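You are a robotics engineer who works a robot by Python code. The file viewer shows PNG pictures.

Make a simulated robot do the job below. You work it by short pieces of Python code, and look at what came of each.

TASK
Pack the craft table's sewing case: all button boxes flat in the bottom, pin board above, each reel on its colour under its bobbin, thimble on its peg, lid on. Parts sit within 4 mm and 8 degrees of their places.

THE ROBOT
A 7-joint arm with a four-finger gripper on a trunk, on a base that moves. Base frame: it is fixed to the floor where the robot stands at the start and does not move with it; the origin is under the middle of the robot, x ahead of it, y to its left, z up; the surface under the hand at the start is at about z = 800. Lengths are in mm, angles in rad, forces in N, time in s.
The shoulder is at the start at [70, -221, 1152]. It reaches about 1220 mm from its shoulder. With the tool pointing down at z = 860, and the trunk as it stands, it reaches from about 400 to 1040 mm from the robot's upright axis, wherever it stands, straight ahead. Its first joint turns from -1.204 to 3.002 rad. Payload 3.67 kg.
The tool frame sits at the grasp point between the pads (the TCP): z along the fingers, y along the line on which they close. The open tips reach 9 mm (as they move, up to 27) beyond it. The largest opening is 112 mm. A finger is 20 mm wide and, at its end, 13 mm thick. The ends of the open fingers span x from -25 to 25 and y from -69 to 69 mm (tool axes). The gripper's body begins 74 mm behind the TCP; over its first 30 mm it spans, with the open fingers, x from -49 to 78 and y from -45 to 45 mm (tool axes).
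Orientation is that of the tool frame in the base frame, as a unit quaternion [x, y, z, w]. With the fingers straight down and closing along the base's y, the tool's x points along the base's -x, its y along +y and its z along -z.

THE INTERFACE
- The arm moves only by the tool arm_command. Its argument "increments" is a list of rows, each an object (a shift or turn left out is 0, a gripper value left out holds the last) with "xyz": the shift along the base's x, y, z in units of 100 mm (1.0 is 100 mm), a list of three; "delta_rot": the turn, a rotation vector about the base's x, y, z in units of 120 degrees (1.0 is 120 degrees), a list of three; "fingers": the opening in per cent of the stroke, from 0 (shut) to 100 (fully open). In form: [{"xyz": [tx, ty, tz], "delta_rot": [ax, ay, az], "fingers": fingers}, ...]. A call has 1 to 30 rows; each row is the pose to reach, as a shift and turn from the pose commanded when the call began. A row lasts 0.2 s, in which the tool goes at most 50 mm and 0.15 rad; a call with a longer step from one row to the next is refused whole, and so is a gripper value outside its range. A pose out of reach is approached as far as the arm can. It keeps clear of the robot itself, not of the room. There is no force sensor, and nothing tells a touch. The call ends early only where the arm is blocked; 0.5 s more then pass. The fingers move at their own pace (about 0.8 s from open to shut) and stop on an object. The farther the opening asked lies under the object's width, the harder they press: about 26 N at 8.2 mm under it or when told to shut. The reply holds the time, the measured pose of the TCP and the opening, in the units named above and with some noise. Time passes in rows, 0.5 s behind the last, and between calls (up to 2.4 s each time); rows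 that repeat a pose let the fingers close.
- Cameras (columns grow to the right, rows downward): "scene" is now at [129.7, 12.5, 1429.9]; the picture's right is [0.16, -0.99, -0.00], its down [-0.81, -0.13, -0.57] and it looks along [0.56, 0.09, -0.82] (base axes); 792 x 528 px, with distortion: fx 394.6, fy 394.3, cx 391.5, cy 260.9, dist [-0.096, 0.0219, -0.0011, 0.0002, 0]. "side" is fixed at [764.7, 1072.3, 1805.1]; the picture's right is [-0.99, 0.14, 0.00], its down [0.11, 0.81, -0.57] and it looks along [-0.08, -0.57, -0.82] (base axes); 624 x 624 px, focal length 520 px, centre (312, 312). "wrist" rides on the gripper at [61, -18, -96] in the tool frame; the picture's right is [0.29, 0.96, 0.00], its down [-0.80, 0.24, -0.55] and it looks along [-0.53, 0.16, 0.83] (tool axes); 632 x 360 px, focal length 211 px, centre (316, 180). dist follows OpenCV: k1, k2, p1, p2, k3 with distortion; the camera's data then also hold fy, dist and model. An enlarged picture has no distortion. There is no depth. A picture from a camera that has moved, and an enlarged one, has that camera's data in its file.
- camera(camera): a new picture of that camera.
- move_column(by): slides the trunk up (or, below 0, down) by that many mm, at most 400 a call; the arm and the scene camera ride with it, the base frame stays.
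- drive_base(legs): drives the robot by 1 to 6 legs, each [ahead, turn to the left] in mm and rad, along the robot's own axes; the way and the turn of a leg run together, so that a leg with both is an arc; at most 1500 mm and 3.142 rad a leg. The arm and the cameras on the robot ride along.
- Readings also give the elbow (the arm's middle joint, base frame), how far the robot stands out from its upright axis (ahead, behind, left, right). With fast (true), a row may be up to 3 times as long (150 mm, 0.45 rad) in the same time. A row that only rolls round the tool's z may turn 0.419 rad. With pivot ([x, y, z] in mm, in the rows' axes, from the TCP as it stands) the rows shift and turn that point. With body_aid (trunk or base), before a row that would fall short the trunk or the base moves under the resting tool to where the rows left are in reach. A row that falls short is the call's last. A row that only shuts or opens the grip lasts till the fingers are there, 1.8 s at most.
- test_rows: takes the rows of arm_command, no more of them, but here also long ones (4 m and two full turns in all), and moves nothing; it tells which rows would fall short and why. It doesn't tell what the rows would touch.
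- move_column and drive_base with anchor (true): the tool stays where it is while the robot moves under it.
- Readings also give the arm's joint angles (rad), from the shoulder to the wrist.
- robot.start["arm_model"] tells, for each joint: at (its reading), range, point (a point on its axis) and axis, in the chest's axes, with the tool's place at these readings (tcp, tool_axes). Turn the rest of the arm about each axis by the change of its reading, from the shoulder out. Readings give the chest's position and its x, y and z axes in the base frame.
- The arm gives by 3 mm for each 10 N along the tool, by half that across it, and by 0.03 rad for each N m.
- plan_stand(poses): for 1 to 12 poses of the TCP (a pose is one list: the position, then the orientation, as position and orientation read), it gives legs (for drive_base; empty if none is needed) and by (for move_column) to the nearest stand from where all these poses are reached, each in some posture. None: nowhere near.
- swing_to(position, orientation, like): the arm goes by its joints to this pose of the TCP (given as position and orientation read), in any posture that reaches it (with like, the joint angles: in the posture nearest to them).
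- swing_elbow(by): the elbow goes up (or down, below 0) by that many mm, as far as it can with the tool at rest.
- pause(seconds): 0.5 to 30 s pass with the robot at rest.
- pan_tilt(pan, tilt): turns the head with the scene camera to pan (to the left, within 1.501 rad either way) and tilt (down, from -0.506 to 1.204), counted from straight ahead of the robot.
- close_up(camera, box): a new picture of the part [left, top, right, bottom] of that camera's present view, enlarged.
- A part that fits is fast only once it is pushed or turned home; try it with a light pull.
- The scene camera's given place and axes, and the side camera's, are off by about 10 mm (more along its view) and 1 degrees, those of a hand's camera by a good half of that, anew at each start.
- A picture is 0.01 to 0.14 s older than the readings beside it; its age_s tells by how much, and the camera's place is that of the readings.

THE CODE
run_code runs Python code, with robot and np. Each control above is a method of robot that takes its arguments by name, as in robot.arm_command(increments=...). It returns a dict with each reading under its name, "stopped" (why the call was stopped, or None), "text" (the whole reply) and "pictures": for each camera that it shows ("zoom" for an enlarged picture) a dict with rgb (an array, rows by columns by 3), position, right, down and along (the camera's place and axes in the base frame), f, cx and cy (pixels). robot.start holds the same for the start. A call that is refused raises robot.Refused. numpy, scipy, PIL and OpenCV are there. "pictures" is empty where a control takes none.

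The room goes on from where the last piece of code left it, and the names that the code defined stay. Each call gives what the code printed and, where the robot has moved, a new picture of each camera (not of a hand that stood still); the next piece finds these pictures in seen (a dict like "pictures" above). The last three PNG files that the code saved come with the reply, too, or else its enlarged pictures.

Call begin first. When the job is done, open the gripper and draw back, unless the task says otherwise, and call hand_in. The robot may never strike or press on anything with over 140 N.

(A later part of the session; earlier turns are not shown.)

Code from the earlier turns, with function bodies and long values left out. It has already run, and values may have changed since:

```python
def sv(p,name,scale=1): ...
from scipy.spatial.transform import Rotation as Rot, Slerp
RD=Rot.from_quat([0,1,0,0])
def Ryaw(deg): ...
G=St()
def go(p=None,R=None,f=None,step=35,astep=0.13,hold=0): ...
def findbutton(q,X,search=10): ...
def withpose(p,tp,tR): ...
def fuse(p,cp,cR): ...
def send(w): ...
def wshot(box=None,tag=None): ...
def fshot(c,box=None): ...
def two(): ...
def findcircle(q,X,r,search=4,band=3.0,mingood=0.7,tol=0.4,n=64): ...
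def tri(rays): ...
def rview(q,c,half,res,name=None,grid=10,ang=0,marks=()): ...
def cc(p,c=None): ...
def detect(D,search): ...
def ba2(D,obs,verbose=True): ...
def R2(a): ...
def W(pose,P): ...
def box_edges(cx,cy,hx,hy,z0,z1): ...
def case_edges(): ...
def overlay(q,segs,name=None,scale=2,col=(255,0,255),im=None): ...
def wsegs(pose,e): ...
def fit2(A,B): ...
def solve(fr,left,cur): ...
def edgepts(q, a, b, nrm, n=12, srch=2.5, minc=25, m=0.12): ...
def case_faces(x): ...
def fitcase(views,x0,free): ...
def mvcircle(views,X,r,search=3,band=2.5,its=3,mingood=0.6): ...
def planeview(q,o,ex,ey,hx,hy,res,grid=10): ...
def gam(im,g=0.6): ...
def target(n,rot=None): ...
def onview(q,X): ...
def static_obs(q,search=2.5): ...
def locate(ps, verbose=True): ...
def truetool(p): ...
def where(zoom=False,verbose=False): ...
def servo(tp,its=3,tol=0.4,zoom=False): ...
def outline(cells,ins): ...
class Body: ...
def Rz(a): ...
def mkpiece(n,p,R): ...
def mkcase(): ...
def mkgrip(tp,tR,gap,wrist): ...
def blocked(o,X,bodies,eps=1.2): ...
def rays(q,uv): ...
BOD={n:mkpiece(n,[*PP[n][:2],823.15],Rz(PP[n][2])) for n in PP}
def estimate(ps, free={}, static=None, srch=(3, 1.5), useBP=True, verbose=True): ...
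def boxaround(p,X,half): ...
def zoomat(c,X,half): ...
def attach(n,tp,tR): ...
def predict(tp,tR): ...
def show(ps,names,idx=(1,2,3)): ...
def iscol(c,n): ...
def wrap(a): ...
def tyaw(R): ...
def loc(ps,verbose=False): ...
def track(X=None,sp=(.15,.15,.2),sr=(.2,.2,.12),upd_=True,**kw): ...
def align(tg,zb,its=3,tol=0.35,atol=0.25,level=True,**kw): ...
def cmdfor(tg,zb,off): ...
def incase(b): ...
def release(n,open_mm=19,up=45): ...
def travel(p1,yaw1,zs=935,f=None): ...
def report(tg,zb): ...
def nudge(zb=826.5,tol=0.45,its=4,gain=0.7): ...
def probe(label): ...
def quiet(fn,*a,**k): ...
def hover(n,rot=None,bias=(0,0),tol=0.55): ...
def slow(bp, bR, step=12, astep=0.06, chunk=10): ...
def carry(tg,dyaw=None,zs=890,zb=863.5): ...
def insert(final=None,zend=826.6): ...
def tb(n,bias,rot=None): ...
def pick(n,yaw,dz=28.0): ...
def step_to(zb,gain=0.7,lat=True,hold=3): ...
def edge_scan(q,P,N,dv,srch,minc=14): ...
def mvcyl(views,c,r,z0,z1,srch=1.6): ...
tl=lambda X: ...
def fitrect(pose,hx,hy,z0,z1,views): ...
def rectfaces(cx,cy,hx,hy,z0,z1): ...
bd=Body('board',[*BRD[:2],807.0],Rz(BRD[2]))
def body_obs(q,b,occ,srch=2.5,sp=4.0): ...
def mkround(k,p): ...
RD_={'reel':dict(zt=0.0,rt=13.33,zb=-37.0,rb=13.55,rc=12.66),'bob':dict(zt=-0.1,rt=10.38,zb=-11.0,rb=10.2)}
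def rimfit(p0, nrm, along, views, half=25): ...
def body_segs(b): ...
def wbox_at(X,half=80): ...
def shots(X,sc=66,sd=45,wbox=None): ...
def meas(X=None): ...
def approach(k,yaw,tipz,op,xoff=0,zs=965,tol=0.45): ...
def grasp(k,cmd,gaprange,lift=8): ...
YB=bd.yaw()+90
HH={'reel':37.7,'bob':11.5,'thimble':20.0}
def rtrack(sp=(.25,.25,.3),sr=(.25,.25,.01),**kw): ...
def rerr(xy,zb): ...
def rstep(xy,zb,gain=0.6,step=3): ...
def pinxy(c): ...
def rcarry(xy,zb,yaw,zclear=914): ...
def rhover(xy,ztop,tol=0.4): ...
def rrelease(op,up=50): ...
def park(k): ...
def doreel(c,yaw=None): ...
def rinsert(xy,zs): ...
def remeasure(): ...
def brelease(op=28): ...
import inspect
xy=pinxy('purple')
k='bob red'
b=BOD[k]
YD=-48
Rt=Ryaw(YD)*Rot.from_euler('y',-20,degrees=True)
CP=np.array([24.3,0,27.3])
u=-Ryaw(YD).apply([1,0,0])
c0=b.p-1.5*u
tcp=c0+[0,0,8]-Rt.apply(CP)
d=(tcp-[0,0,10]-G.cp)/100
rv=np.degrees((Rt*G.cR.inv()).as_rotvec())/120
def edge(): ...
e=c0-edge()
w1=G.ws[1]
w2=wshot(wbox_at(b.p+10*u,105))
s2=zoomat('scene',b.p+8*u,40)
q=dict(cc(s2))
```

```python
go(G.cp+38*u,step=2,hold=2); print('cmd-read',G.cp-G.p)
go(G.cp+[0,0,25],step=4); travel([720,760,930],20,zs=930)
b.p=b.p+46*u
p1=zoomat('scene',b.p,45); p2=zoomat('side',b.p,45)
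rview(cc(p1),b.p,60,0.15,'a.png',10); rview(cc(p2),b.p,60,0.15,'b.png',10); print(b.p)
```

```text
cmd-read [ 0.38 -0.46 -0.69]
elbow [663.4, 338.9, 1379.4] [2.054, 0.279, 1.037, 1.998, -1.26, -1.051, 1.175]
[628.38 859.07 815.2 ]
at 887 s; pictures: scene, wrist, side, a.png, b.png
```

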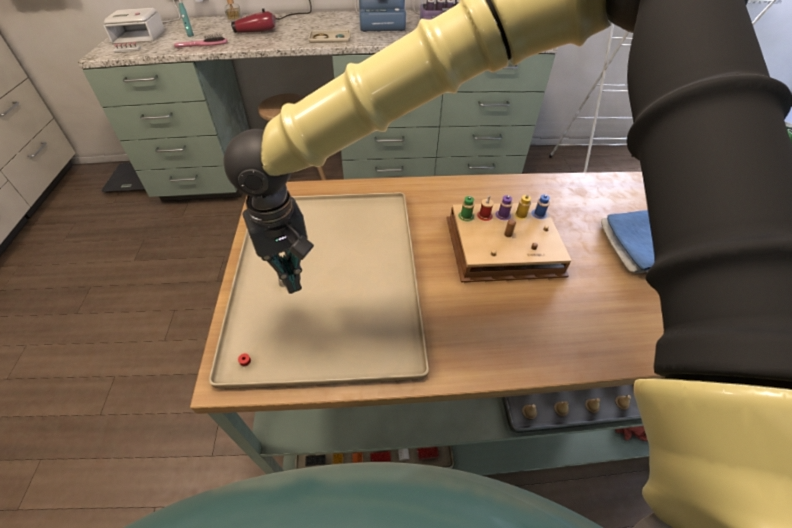

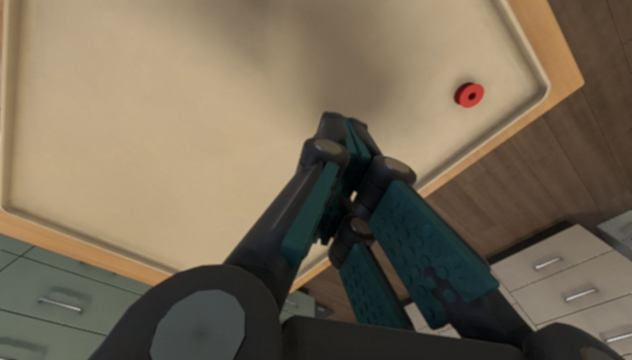

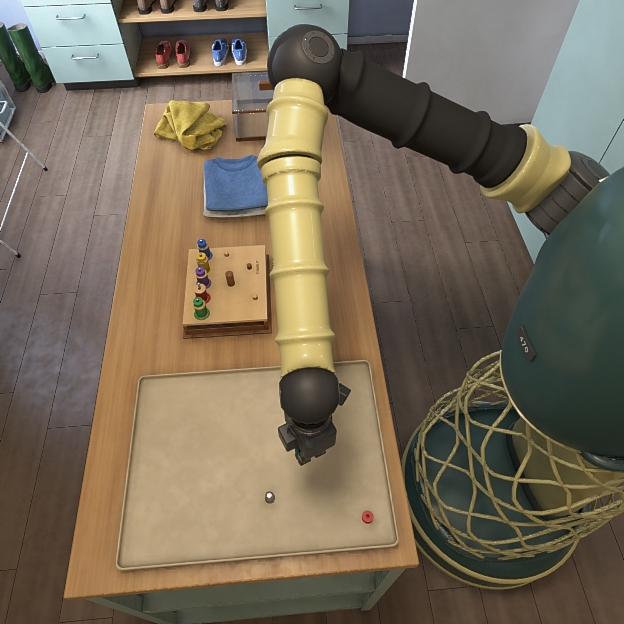

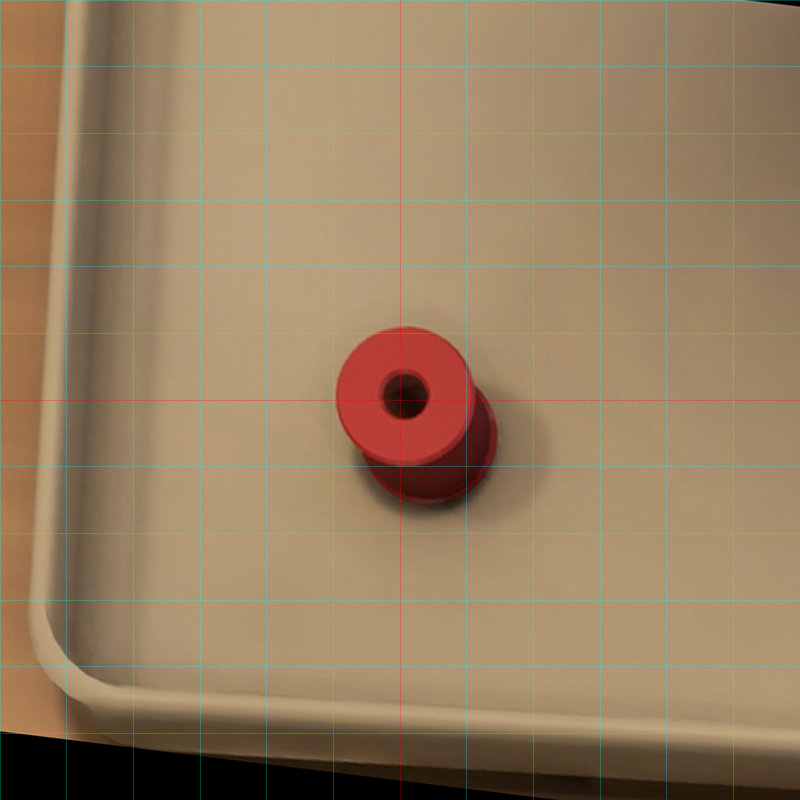

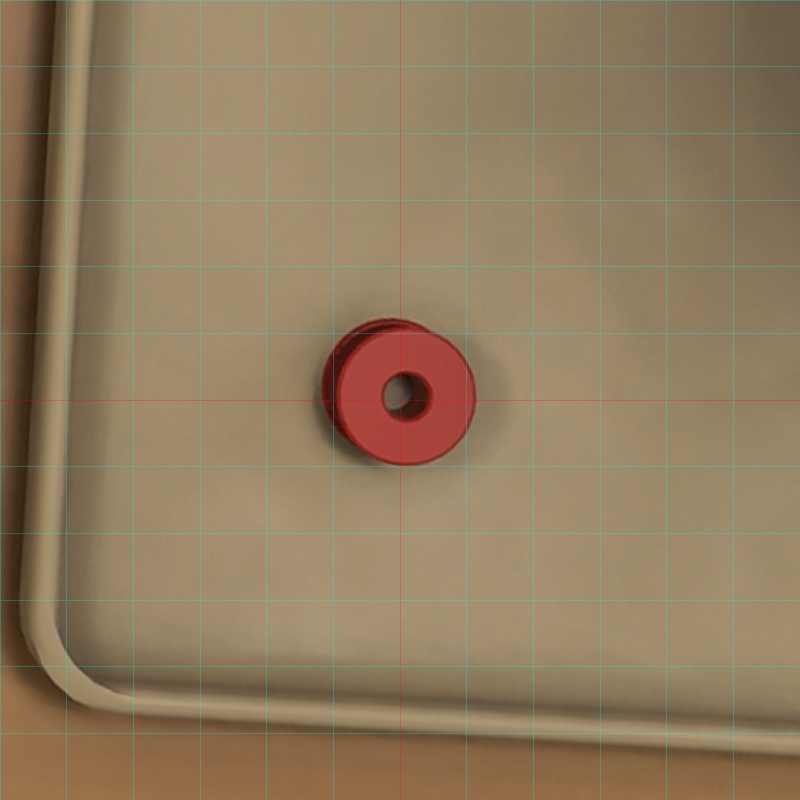

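```python
b.p=b.p+[0.6,-0.95,0]
approach(k,YB,806.5,30,zs=930); ps=grasp(k,0,(16.5,21.5)); show(ps,[k],idx=(1,))
```

```text
elbow [705.8, 442.1, 1308.4] [1.888, 0.086, 1.124, 2.018, -1.442, -1.068, 0.332]
err [-0.86  0.09  0.04]
err [ 0.37 -0.35 -0.95]
err [ 0.14 -0.08 -0.75]
err [-0.23  0.01  1.01]
err [-0.5   0.35 -0.18]
err [-0.49  0.3  -0.1 ]
gap 18.1
   bob red [629.86 859.2  823.45] yaw 0.00 tilt [ 0.02 -0.05] moved [ 0.03 -0.01 -0.01] sd [0.44 0.59 0.48] [1.5  1.49 0.01]
   {'wr:bob red': ((2, 0), 0.14)}
   in hand [-0.26 -0.05 18.91] relyaw -86.35 tool [629.79 858.93 842.37] cmd-true [-0.84 -1.26 -0.71] gap 18.1
at 901 s; pictures: scene, wrist, side, a.png
```

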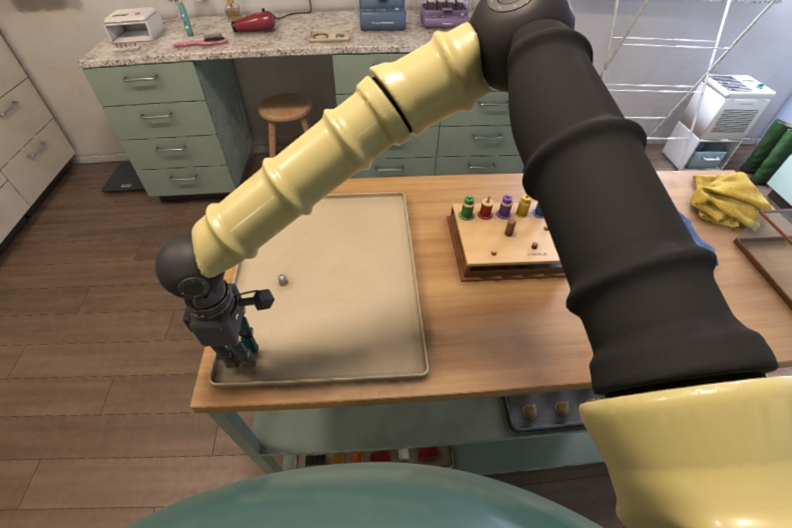

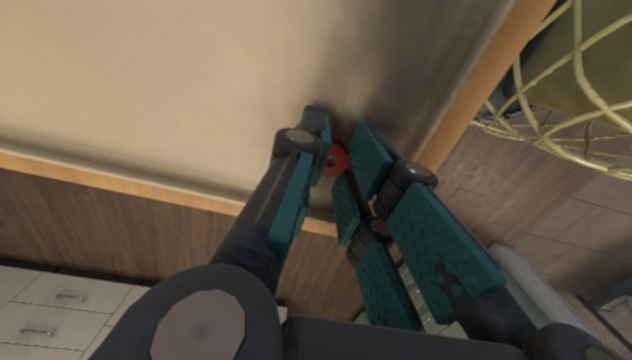

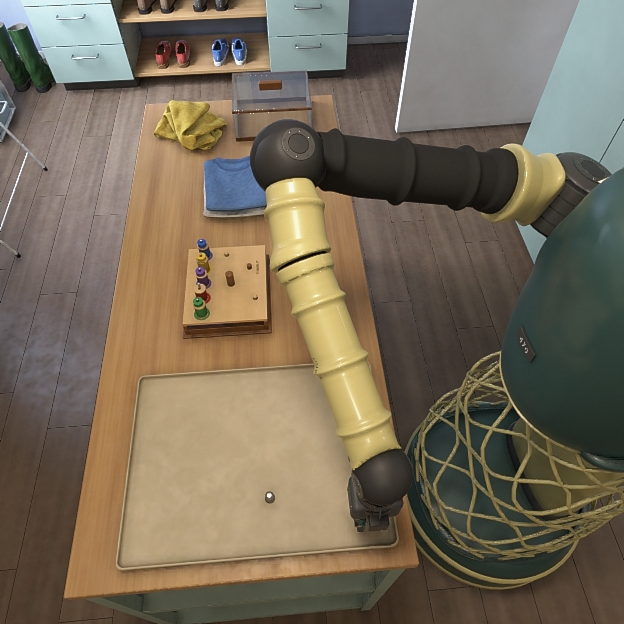

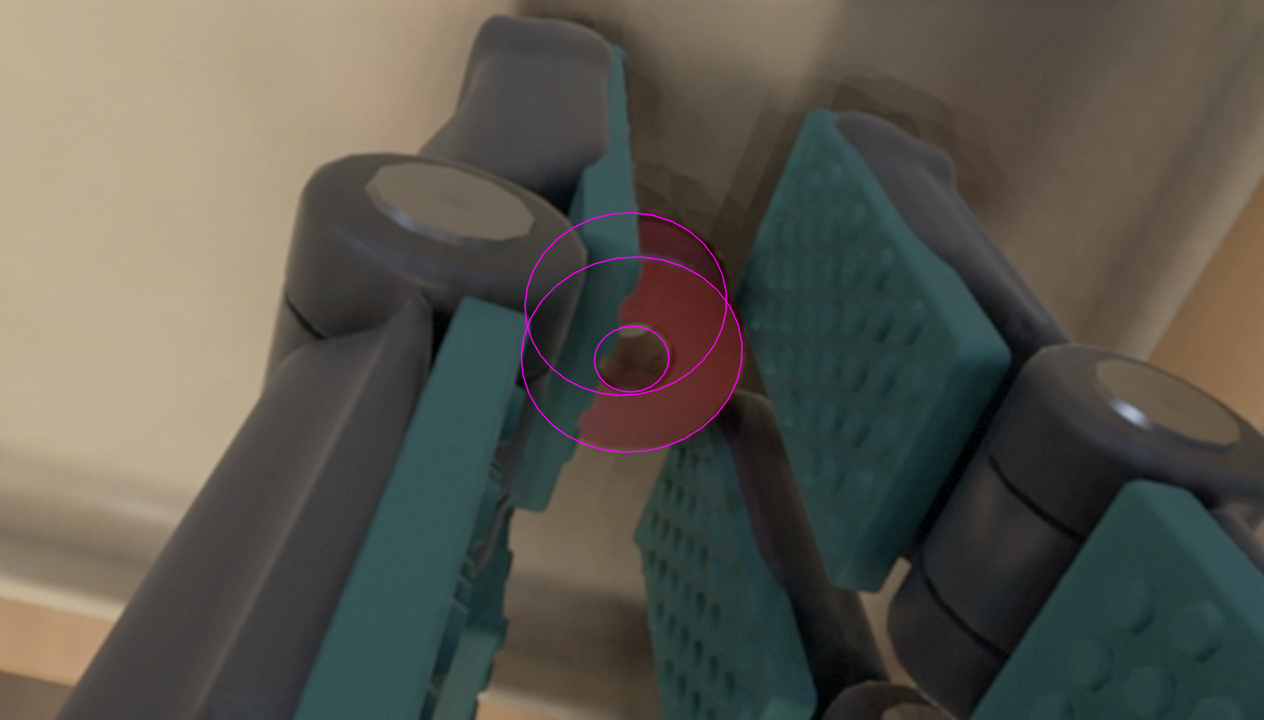

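```python
G.hp=np.array([0,0,18.8]); G.hR=RD.inv()*Rz(-YB); xy=pinxy('red'); print(xy)
rcarry(xy,914,YB); rhover(xy,906); show(G.ps,[k])
```

```text
[910.57 343.48]
gaps [17.9, 17.9]
gaps [17.9, 17.9, 17.9]
elbow [536.4, 66.3, 1285.1] [1.993, 0.895, 0.995, 1.707, -1.339, -1.306, -0.789]
 ERR [-0.81 -0.76 -0.09] tilt [ 0.01 -0.06] hp [-0.01 -0.2  18.48] gap 17.9
 ERR [-0.   -0.62 -0.07] tilt [ 0.   -0.08] hp [-0.03 -0.37 18.39] gap 17.9
 ERR [ 1.31  0.03 -0.25] tilt [ 0.02 -0.13] hp [-0.09 -0.19 18.7 ] gap 17.9
 ERR [ 0.1  -0.08  0.3 ] tilt [ 0.04 -0.19] hp [-0.1  -0.2  18.83] gap 17.9
   bob red [910.47 343.52 918.7 ] yaw 0.16 tilt [ 0.04 -0.19] moved [-0.04  0.03 -0.11] sd [0.14 0.15 0.17] [0.25 0.25 0.01]
   {'wr:bob red': ((1, 0), 0.03), 'sc:bob red': ((2, 0), 0.01), 'si:bob red': ((12, 0), 0.14)}
   in hand [-0.1  -0.2  18.83] relyaw -86.27 tool [910.26 343.41 937.52] cmd-true [ 0.39 -0.89 -0.01] gap 17.9
at 919 s; pictures: scene, wrist, side, a.png, b.png, c.png
```

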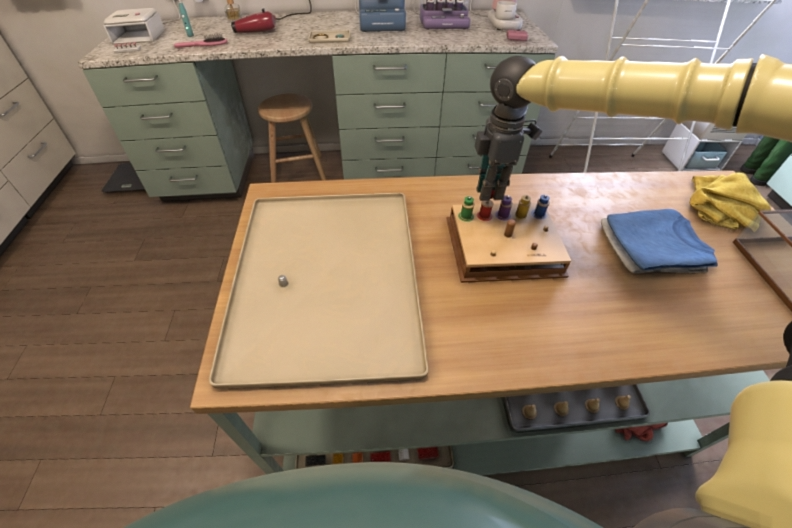

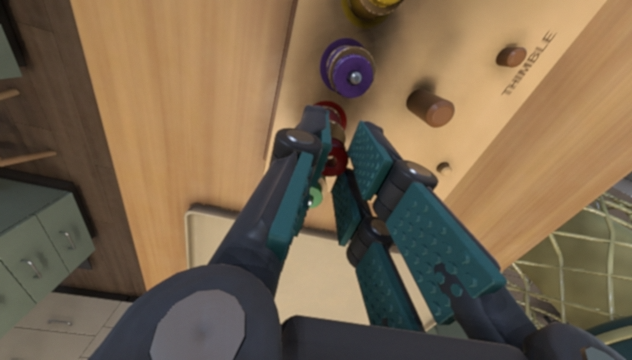

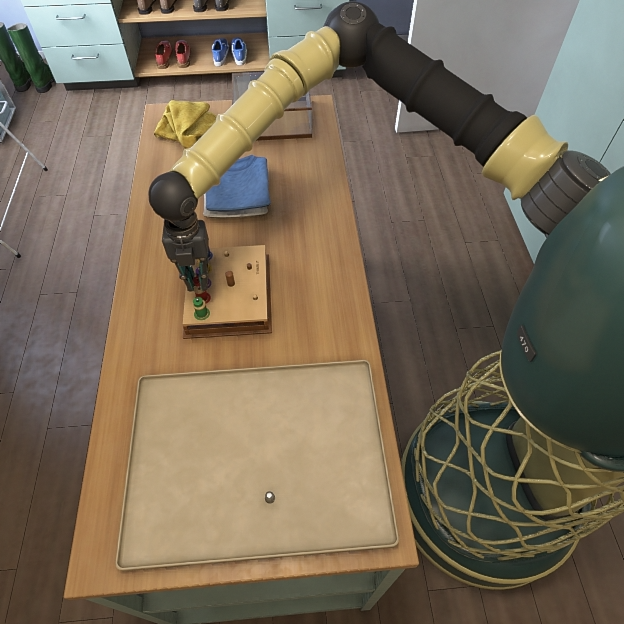

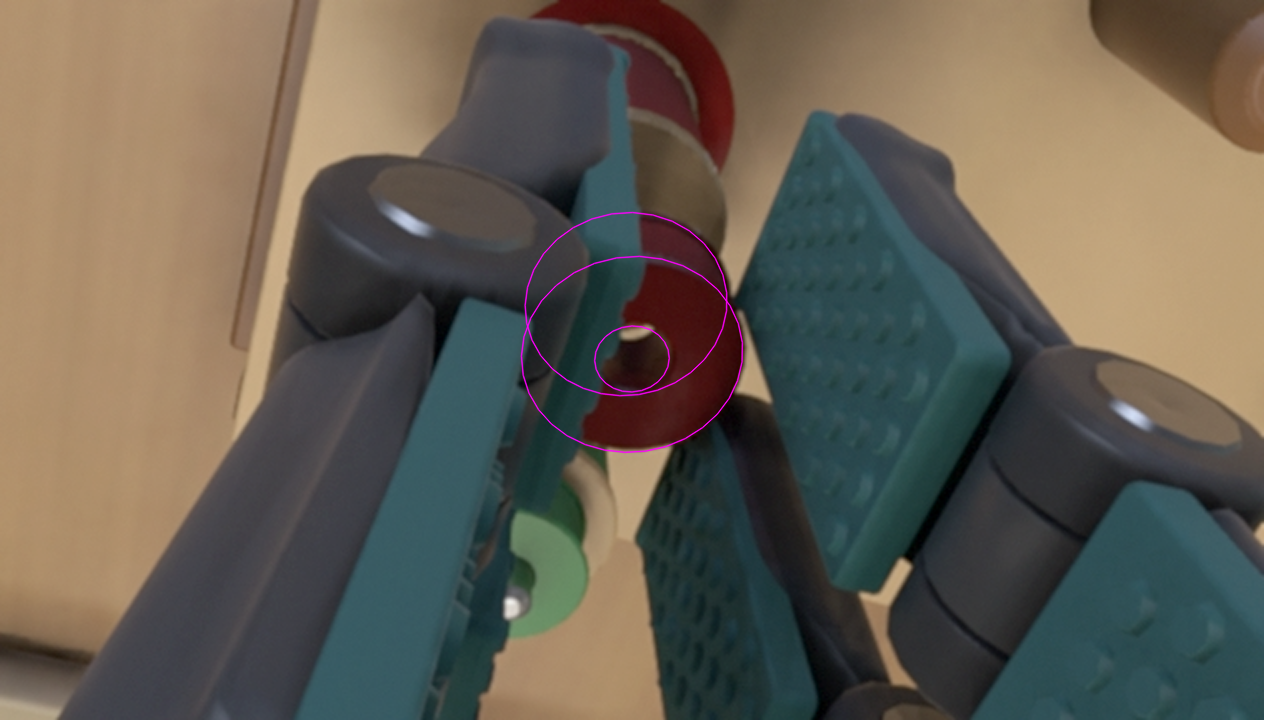

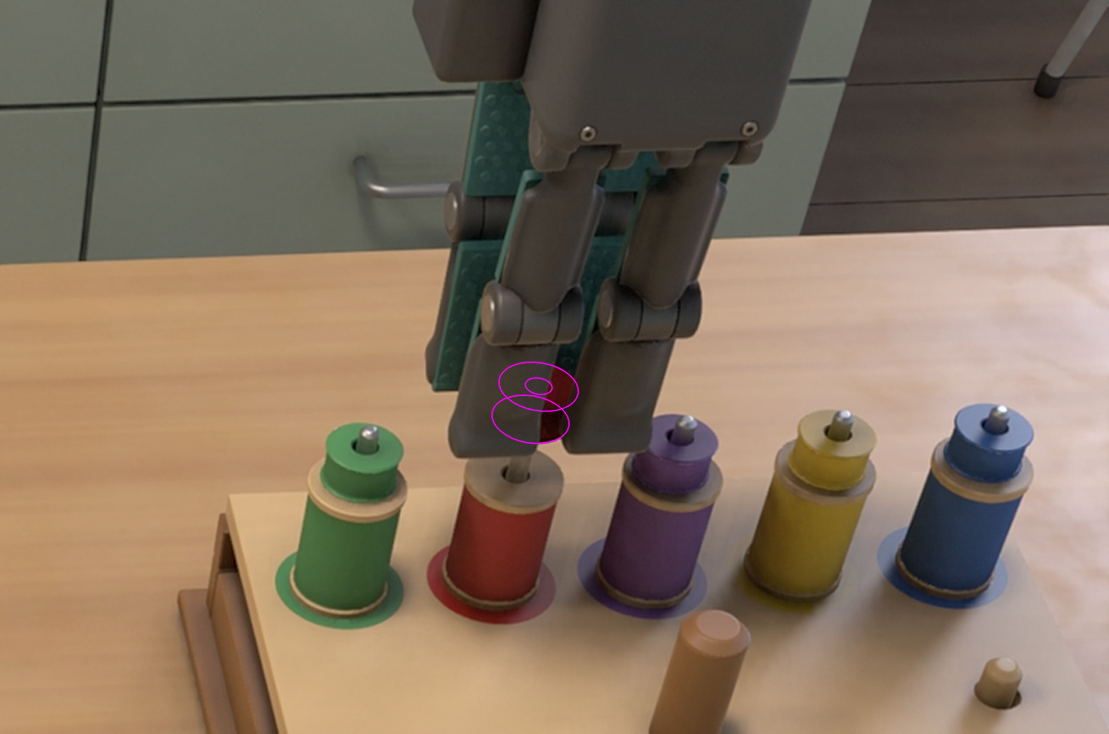

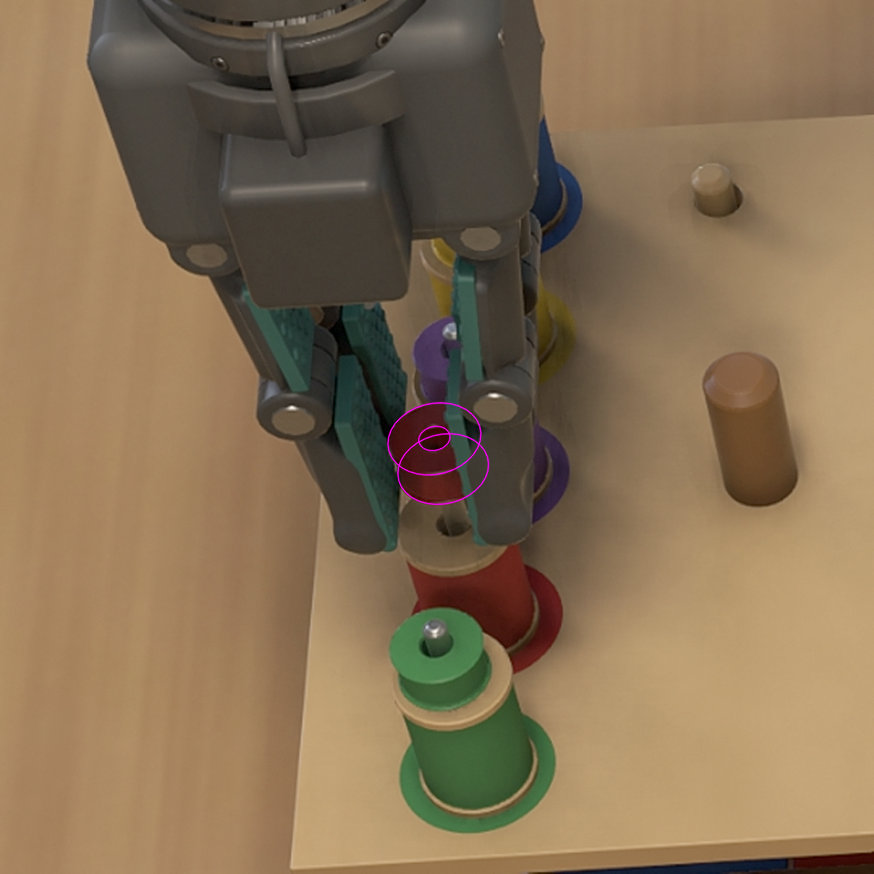

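```python
if rinsert(xy,(902.5,896,889)):
    brelease(); show(G.ps,[k],idx=(2,)); park(k)
    t=BOD['thimble']; print(t.p,RD_,HH); pg=bd.w([-54.93,-40,0]); print(pg)
    p1=zoomat('scene',t.p-[0,0,10],25); p2=zoomat('side',t.p-[0,0,10],25); p3=zoomat('scene',pg+[0,0,6],25)
    sv(np.hstack([p1['rgb'][:520,130:660],p2['rgb'][50:570,50:570]]),'b.png'); sv(p3['rgb'],'c.png')
```

```text
ERR [ 0.03 -0.57 -0.52] tilt [ 0.07 -0.22] hp [ 0.01 -0.23 18.62] gap 17.9
 ERR [ 0.08 -0.14  0.58] tilt [ 0.07 -0.24] hp [-0.11 -0.12 18.77] gap 17.9
 ERR [-0.76  0.78 -0.81] tilt [ 0.18 -0.29] hp [ 0.12 -0.23 18.47] gap 17.9
   bob red [910.78 343.   899.25] yaw -0.00 tilt [ 0.17 -0.04] moved [-0.58  0.36 -2.06] sd [0.08 0.11 0.13] [0.44 0.44 0.01]
   board [855.85 304.09 849.92] yaw -4.02 tilt [0.   0.01] moved [ 0.1  -0.14  0.01] sd [0.07 0.09 0.05] [0.01 0.01 0.05]
   {'wr:board': ((123, 0), 0.18), 'wr:bob red': ((28, 0), 0.12), 'sc:board': ((85, 0), 0.06), 'sc:bob red': ((35, 1), 0.1), 'si:board': ((99, 0), 0.11), 'si:bob red': ((32, 1), 0.12)}
bob red on board [52.06 42.67 49.34] board [ -1.12  -0.57 849.92  -0.44]
[803.3 797.5 823.7] {'reel': {'zt': 0.0, 'rt': 13.33, 'zb': -37.0, 'rb': 13.55, 'rc': 12.66}, 'bob': {'zt': -0.1, 'rt': 10.38, 'zb': -11.0, 'rb': 10.2}} {'reel': 37.7, 'bob': 11.5, 'thimble': 20.0}
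[798.25 268.04 849.93]
at 928 s; pictures: scene, wrist, side, a.png, b.png, c.png
```

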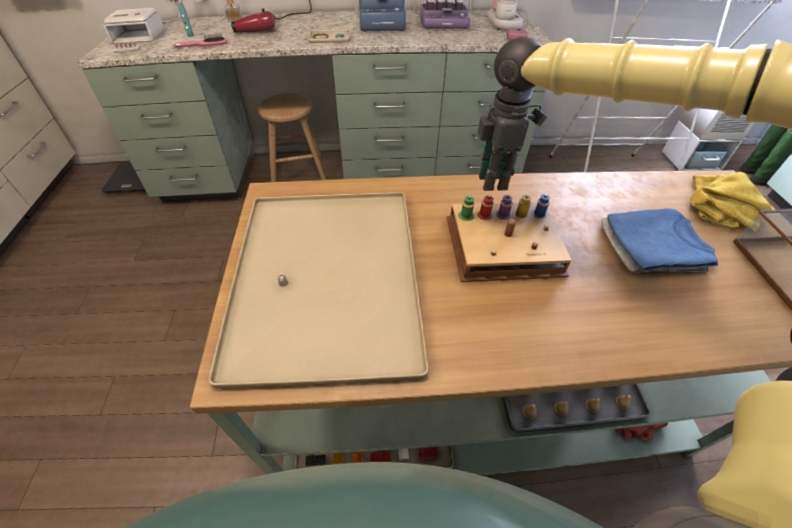

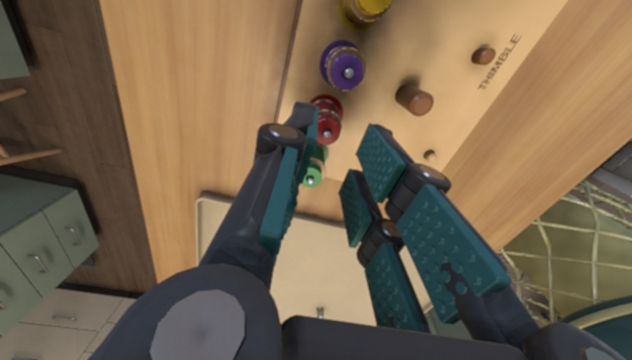

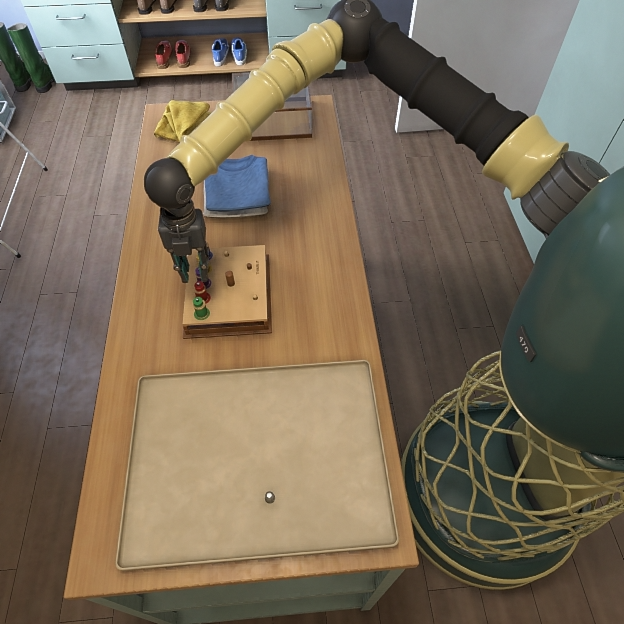

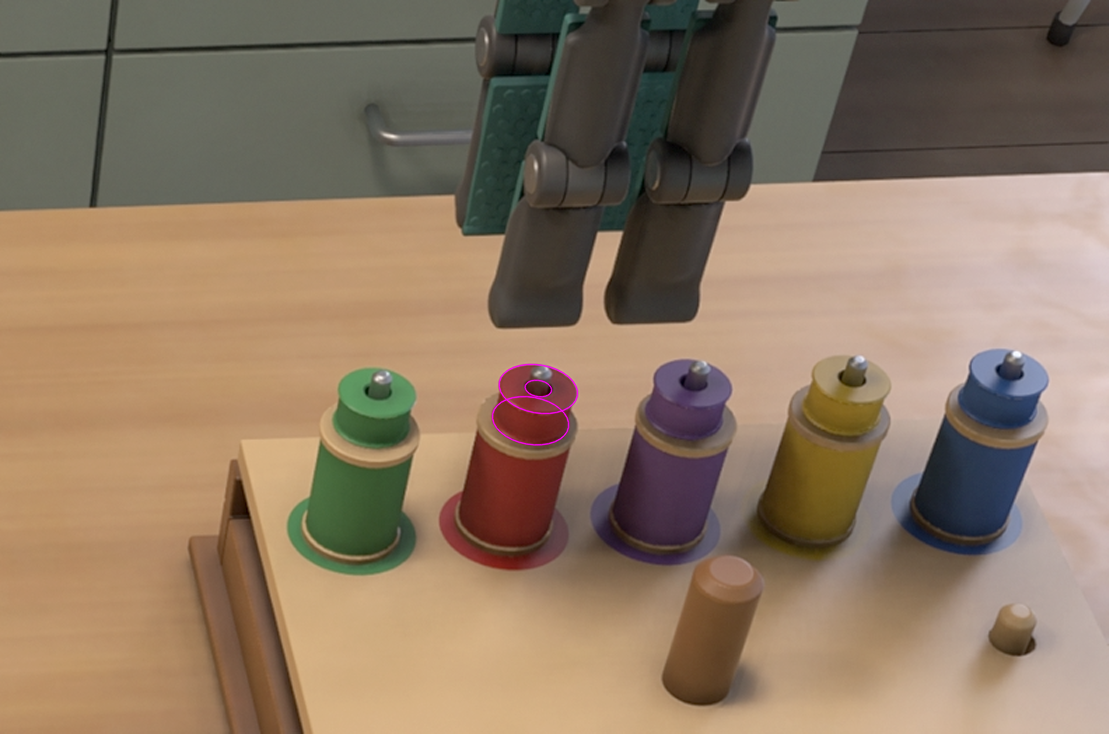

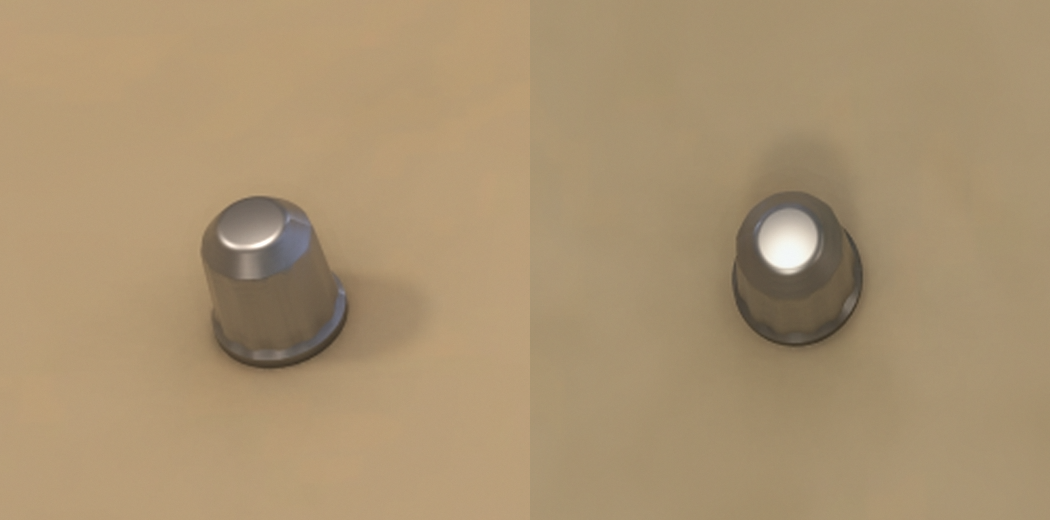

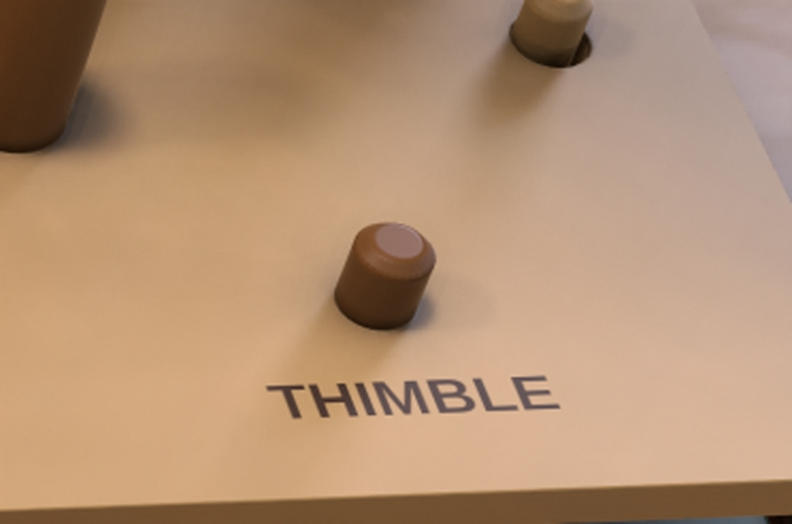

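```python
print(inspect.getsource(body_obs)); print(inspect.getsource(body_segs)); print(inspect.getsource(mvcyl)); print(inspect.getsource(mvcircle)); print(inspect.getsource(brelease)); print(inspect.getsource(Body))
def circ(c,r,n=48):
    a=np.linspace(0,2*np.pi,n+1); P=np.c_[c[0]+r*np.cos(a),c[1]+r*np.sin(a),np.full(n+1,c[2])]; return [(P[i],P[i+1]) for i in range(n)]
print(type(body_segs(BOD['board'])[0]),body_segs(BOD['board'])[0]); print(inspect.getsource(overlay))
```

```text
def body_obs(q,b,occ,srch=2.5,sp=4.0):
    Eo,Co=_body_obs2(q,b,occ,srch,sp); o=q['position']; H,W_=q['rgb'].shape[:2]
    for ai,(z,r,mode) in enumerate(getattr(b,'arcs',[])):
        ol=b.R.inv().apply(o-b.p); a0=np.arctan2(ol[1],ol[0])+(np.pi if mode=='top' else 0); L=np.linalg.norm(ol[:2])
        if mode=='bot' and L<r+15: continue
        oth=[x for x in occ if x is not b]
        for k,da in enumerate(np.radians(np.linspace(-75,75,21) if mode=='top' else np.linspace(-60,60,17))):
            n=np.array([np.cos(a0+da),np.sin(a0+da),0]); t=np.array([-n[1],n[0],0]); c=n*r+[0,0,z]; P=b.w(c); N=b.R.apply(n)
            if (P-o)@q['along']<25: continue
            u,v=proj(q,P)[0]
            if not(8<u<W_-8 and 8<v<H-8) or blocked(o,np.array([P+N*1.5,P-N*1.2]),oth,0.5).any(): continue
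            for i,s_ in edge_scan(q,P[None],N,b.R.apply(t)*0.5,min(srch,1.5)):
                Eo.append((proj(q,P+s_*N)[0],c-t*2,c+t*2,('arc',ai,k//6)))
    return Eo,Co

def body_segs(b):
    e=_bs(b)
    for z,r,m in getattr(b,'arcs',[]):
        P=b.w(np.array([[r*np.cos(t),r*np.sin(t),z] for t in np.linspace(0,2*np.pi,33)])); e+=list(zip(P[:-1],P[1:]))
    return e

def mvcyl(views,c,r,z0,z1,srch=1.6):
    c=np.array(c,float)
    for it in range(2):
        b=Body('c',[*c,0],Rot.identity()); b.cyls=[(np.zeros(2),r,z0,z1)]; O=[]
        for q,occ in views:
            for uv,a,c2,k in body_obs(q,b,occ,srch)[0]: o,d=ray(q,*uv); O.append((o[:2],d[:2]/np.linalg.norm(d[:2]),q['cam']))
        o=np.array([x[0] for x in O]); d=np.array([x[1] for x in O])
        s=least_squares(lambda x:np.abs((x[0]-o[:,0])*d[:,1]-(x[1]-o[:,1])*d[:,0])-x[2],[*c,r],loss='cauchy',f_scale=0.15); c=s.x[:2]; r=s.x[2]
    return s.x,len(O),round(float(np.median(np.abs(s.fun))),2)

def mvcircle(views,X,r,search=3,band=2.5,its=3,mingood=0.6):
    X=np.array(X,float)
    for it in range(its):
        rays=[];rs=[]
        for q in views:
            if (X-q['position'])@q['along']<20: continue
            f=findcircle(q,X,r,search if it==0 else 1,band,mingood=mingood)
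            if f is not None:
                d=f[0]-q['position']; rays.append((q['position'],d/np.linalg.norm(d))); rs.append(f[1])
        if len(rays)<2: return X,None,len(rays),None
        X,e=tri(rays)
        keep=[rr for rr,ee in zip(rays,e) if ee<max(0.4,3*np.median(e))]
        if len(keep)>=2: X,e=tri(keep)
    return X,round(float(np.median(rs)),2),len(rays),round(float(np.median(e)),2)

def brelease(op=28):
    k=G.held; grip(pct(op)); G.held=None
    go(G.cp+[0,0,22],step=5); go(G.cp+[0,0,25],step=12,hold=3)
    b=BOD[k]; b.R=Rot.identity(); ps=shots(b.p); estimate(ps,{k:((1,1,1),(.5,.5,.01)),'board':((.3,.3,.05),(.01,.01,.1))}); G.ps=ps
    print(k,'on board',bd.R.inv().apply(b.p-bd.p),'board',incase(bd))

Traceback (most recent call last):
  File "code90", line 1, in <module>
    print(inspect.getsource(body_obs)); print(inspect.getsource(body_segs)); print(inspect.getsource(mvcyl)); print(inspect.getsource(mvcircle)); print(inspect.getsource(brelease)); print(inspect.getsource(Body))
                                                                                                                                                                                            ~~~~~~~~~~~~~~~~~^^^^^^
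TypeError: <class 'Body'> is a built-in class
at 928 s; pictures: none, as the robot has not moved
```

```python
k='thimble'; t=BOD[k]; loc([p1,p3]); q1,q2=cc(p1),cc(p2)
print(mvcyl([(q1,[]),(q2,[])],t.p[:2],8.5,814,819))
print(mvcircle([q1,q2],t.p,5,search=2,band=1.2))
for nm,q in (('scene',q1),('side',q2)):
    for z in (804,805.5): print(nm,z,findcircle(q,np.r_[t.p[:2],z],10,2,1.2,mingood=0.3))
t.R=Rot.identity(); t.arcs=[(0,5,'top'),(-3,8.5,'top'),(-18,10,'bot'),(-20,10,'bot')]; t.cyls=[]; t.circles=[]
overlay(q1,body_segs(t),'a.png',2); overlay(q2,body_segs(t),'b.png',2)
```

```text
(array([803.89, 797.72,   8.42]), 11, 0.17)
(array([803.01, 797.59, 825.39]), 4.49, 2, 0.06)
scene 804 (array([803.53, 797.57, 804.  ]), np.float64(10.127518705037726), np.float64(0.71875))
scene 805.5 (array([802.26, 797.19, 805.5 ]), np.float64(10.094289479189626), np.float64(0.71875))
side 804 (array([802.95, 797.45, 804.  ]), np.float64(10.00334038000433), np.float64(0.75))
side 805.5 (array([802.89, 797.87, 805.5 ]), np.float64(9.998806703993857), np.float64(0.75))
at 928 s; pictures: a.png, b.png
```

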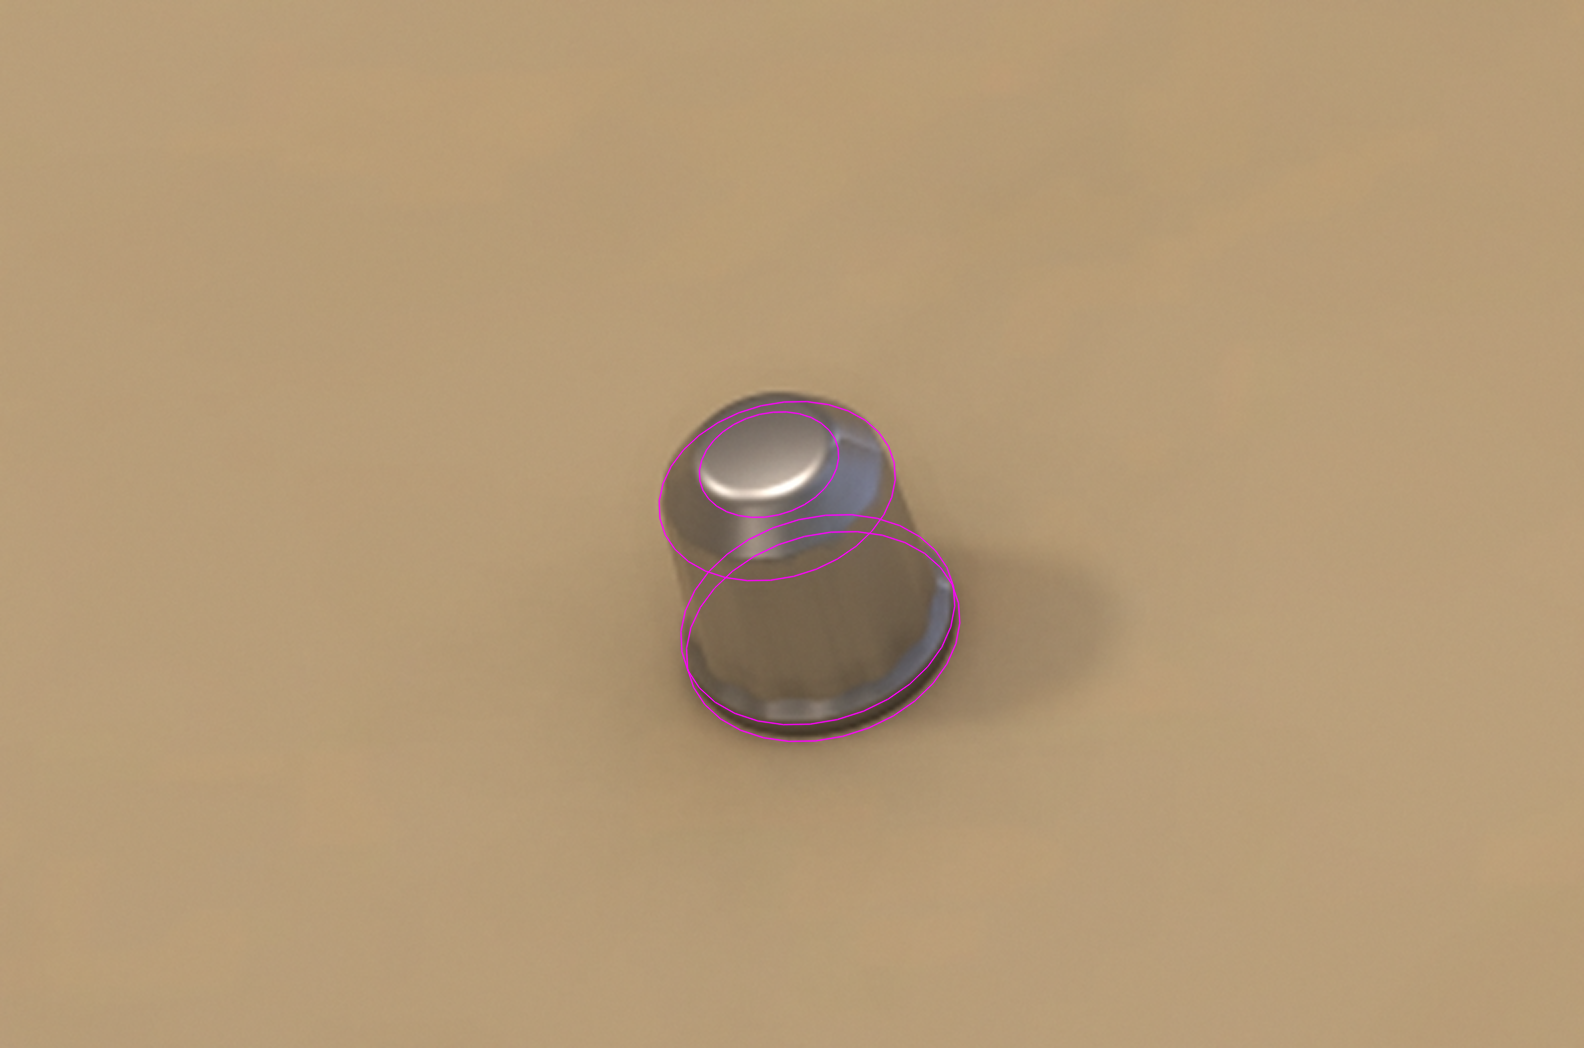

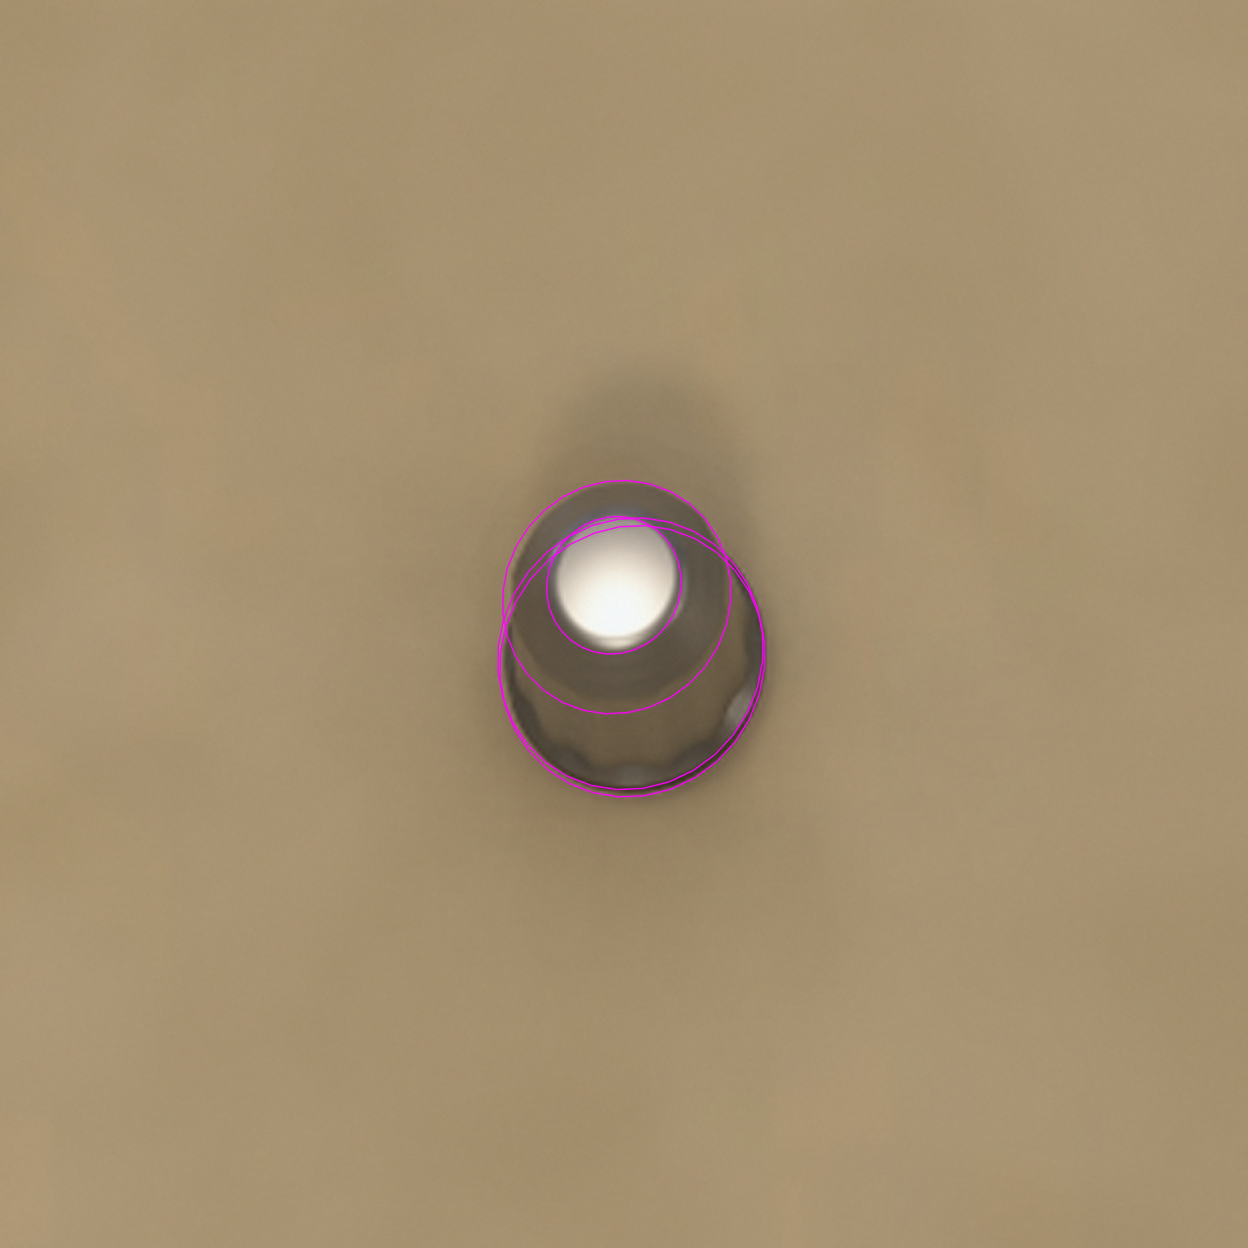

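```python
t.p=np.array([803.05,797.55,825.5]); HH['thimble']=21.8; t.arcs=[(-3,8.05,'top'),(-21,10,'bot')]; t.solids=[((0,0,-11),(6.5,6.5,10.5))]
approach(k,YB,808.5,30,zs=965); show([G.ws[0],G.ws[1]],[k],idx=(1,)); import shutil; shutil.copy('a.png','d.png')
ps=grasp(k,0,(12,19)); show(ps,[k],idx=(1,3))
```

```text
elbow [706.6, 370.5, 1289.3] [1.859, 0.222, 1.089, 1.756, -1.346, -1.122, -0.079]
err [-0.78 -0.12  0.4 ]
err [-1.58 -1.04  0.03]
err [ 0.42  0.14 -0.26]
gap 16.1
   thimble [802.68 798.56 833.06] yaw -0.02 tilt [ 0.03 -0.01] moved [ 0.02 -0.01  0.01] sd [0.58 0.6  0.49] [1.5  1.48 0.01]
   {'sc:thimble': ((1, 0), 0.0)}
   in hand [-0.14 -0.02 10.75] relyaw -86.37 tool [802.67 798.4  843.81] cmd-true [ 0.25 -1.21 -0.39] gap 16.1
at 941 s; pictures: scene, wrist, side, d.png, a.png, b.png
```

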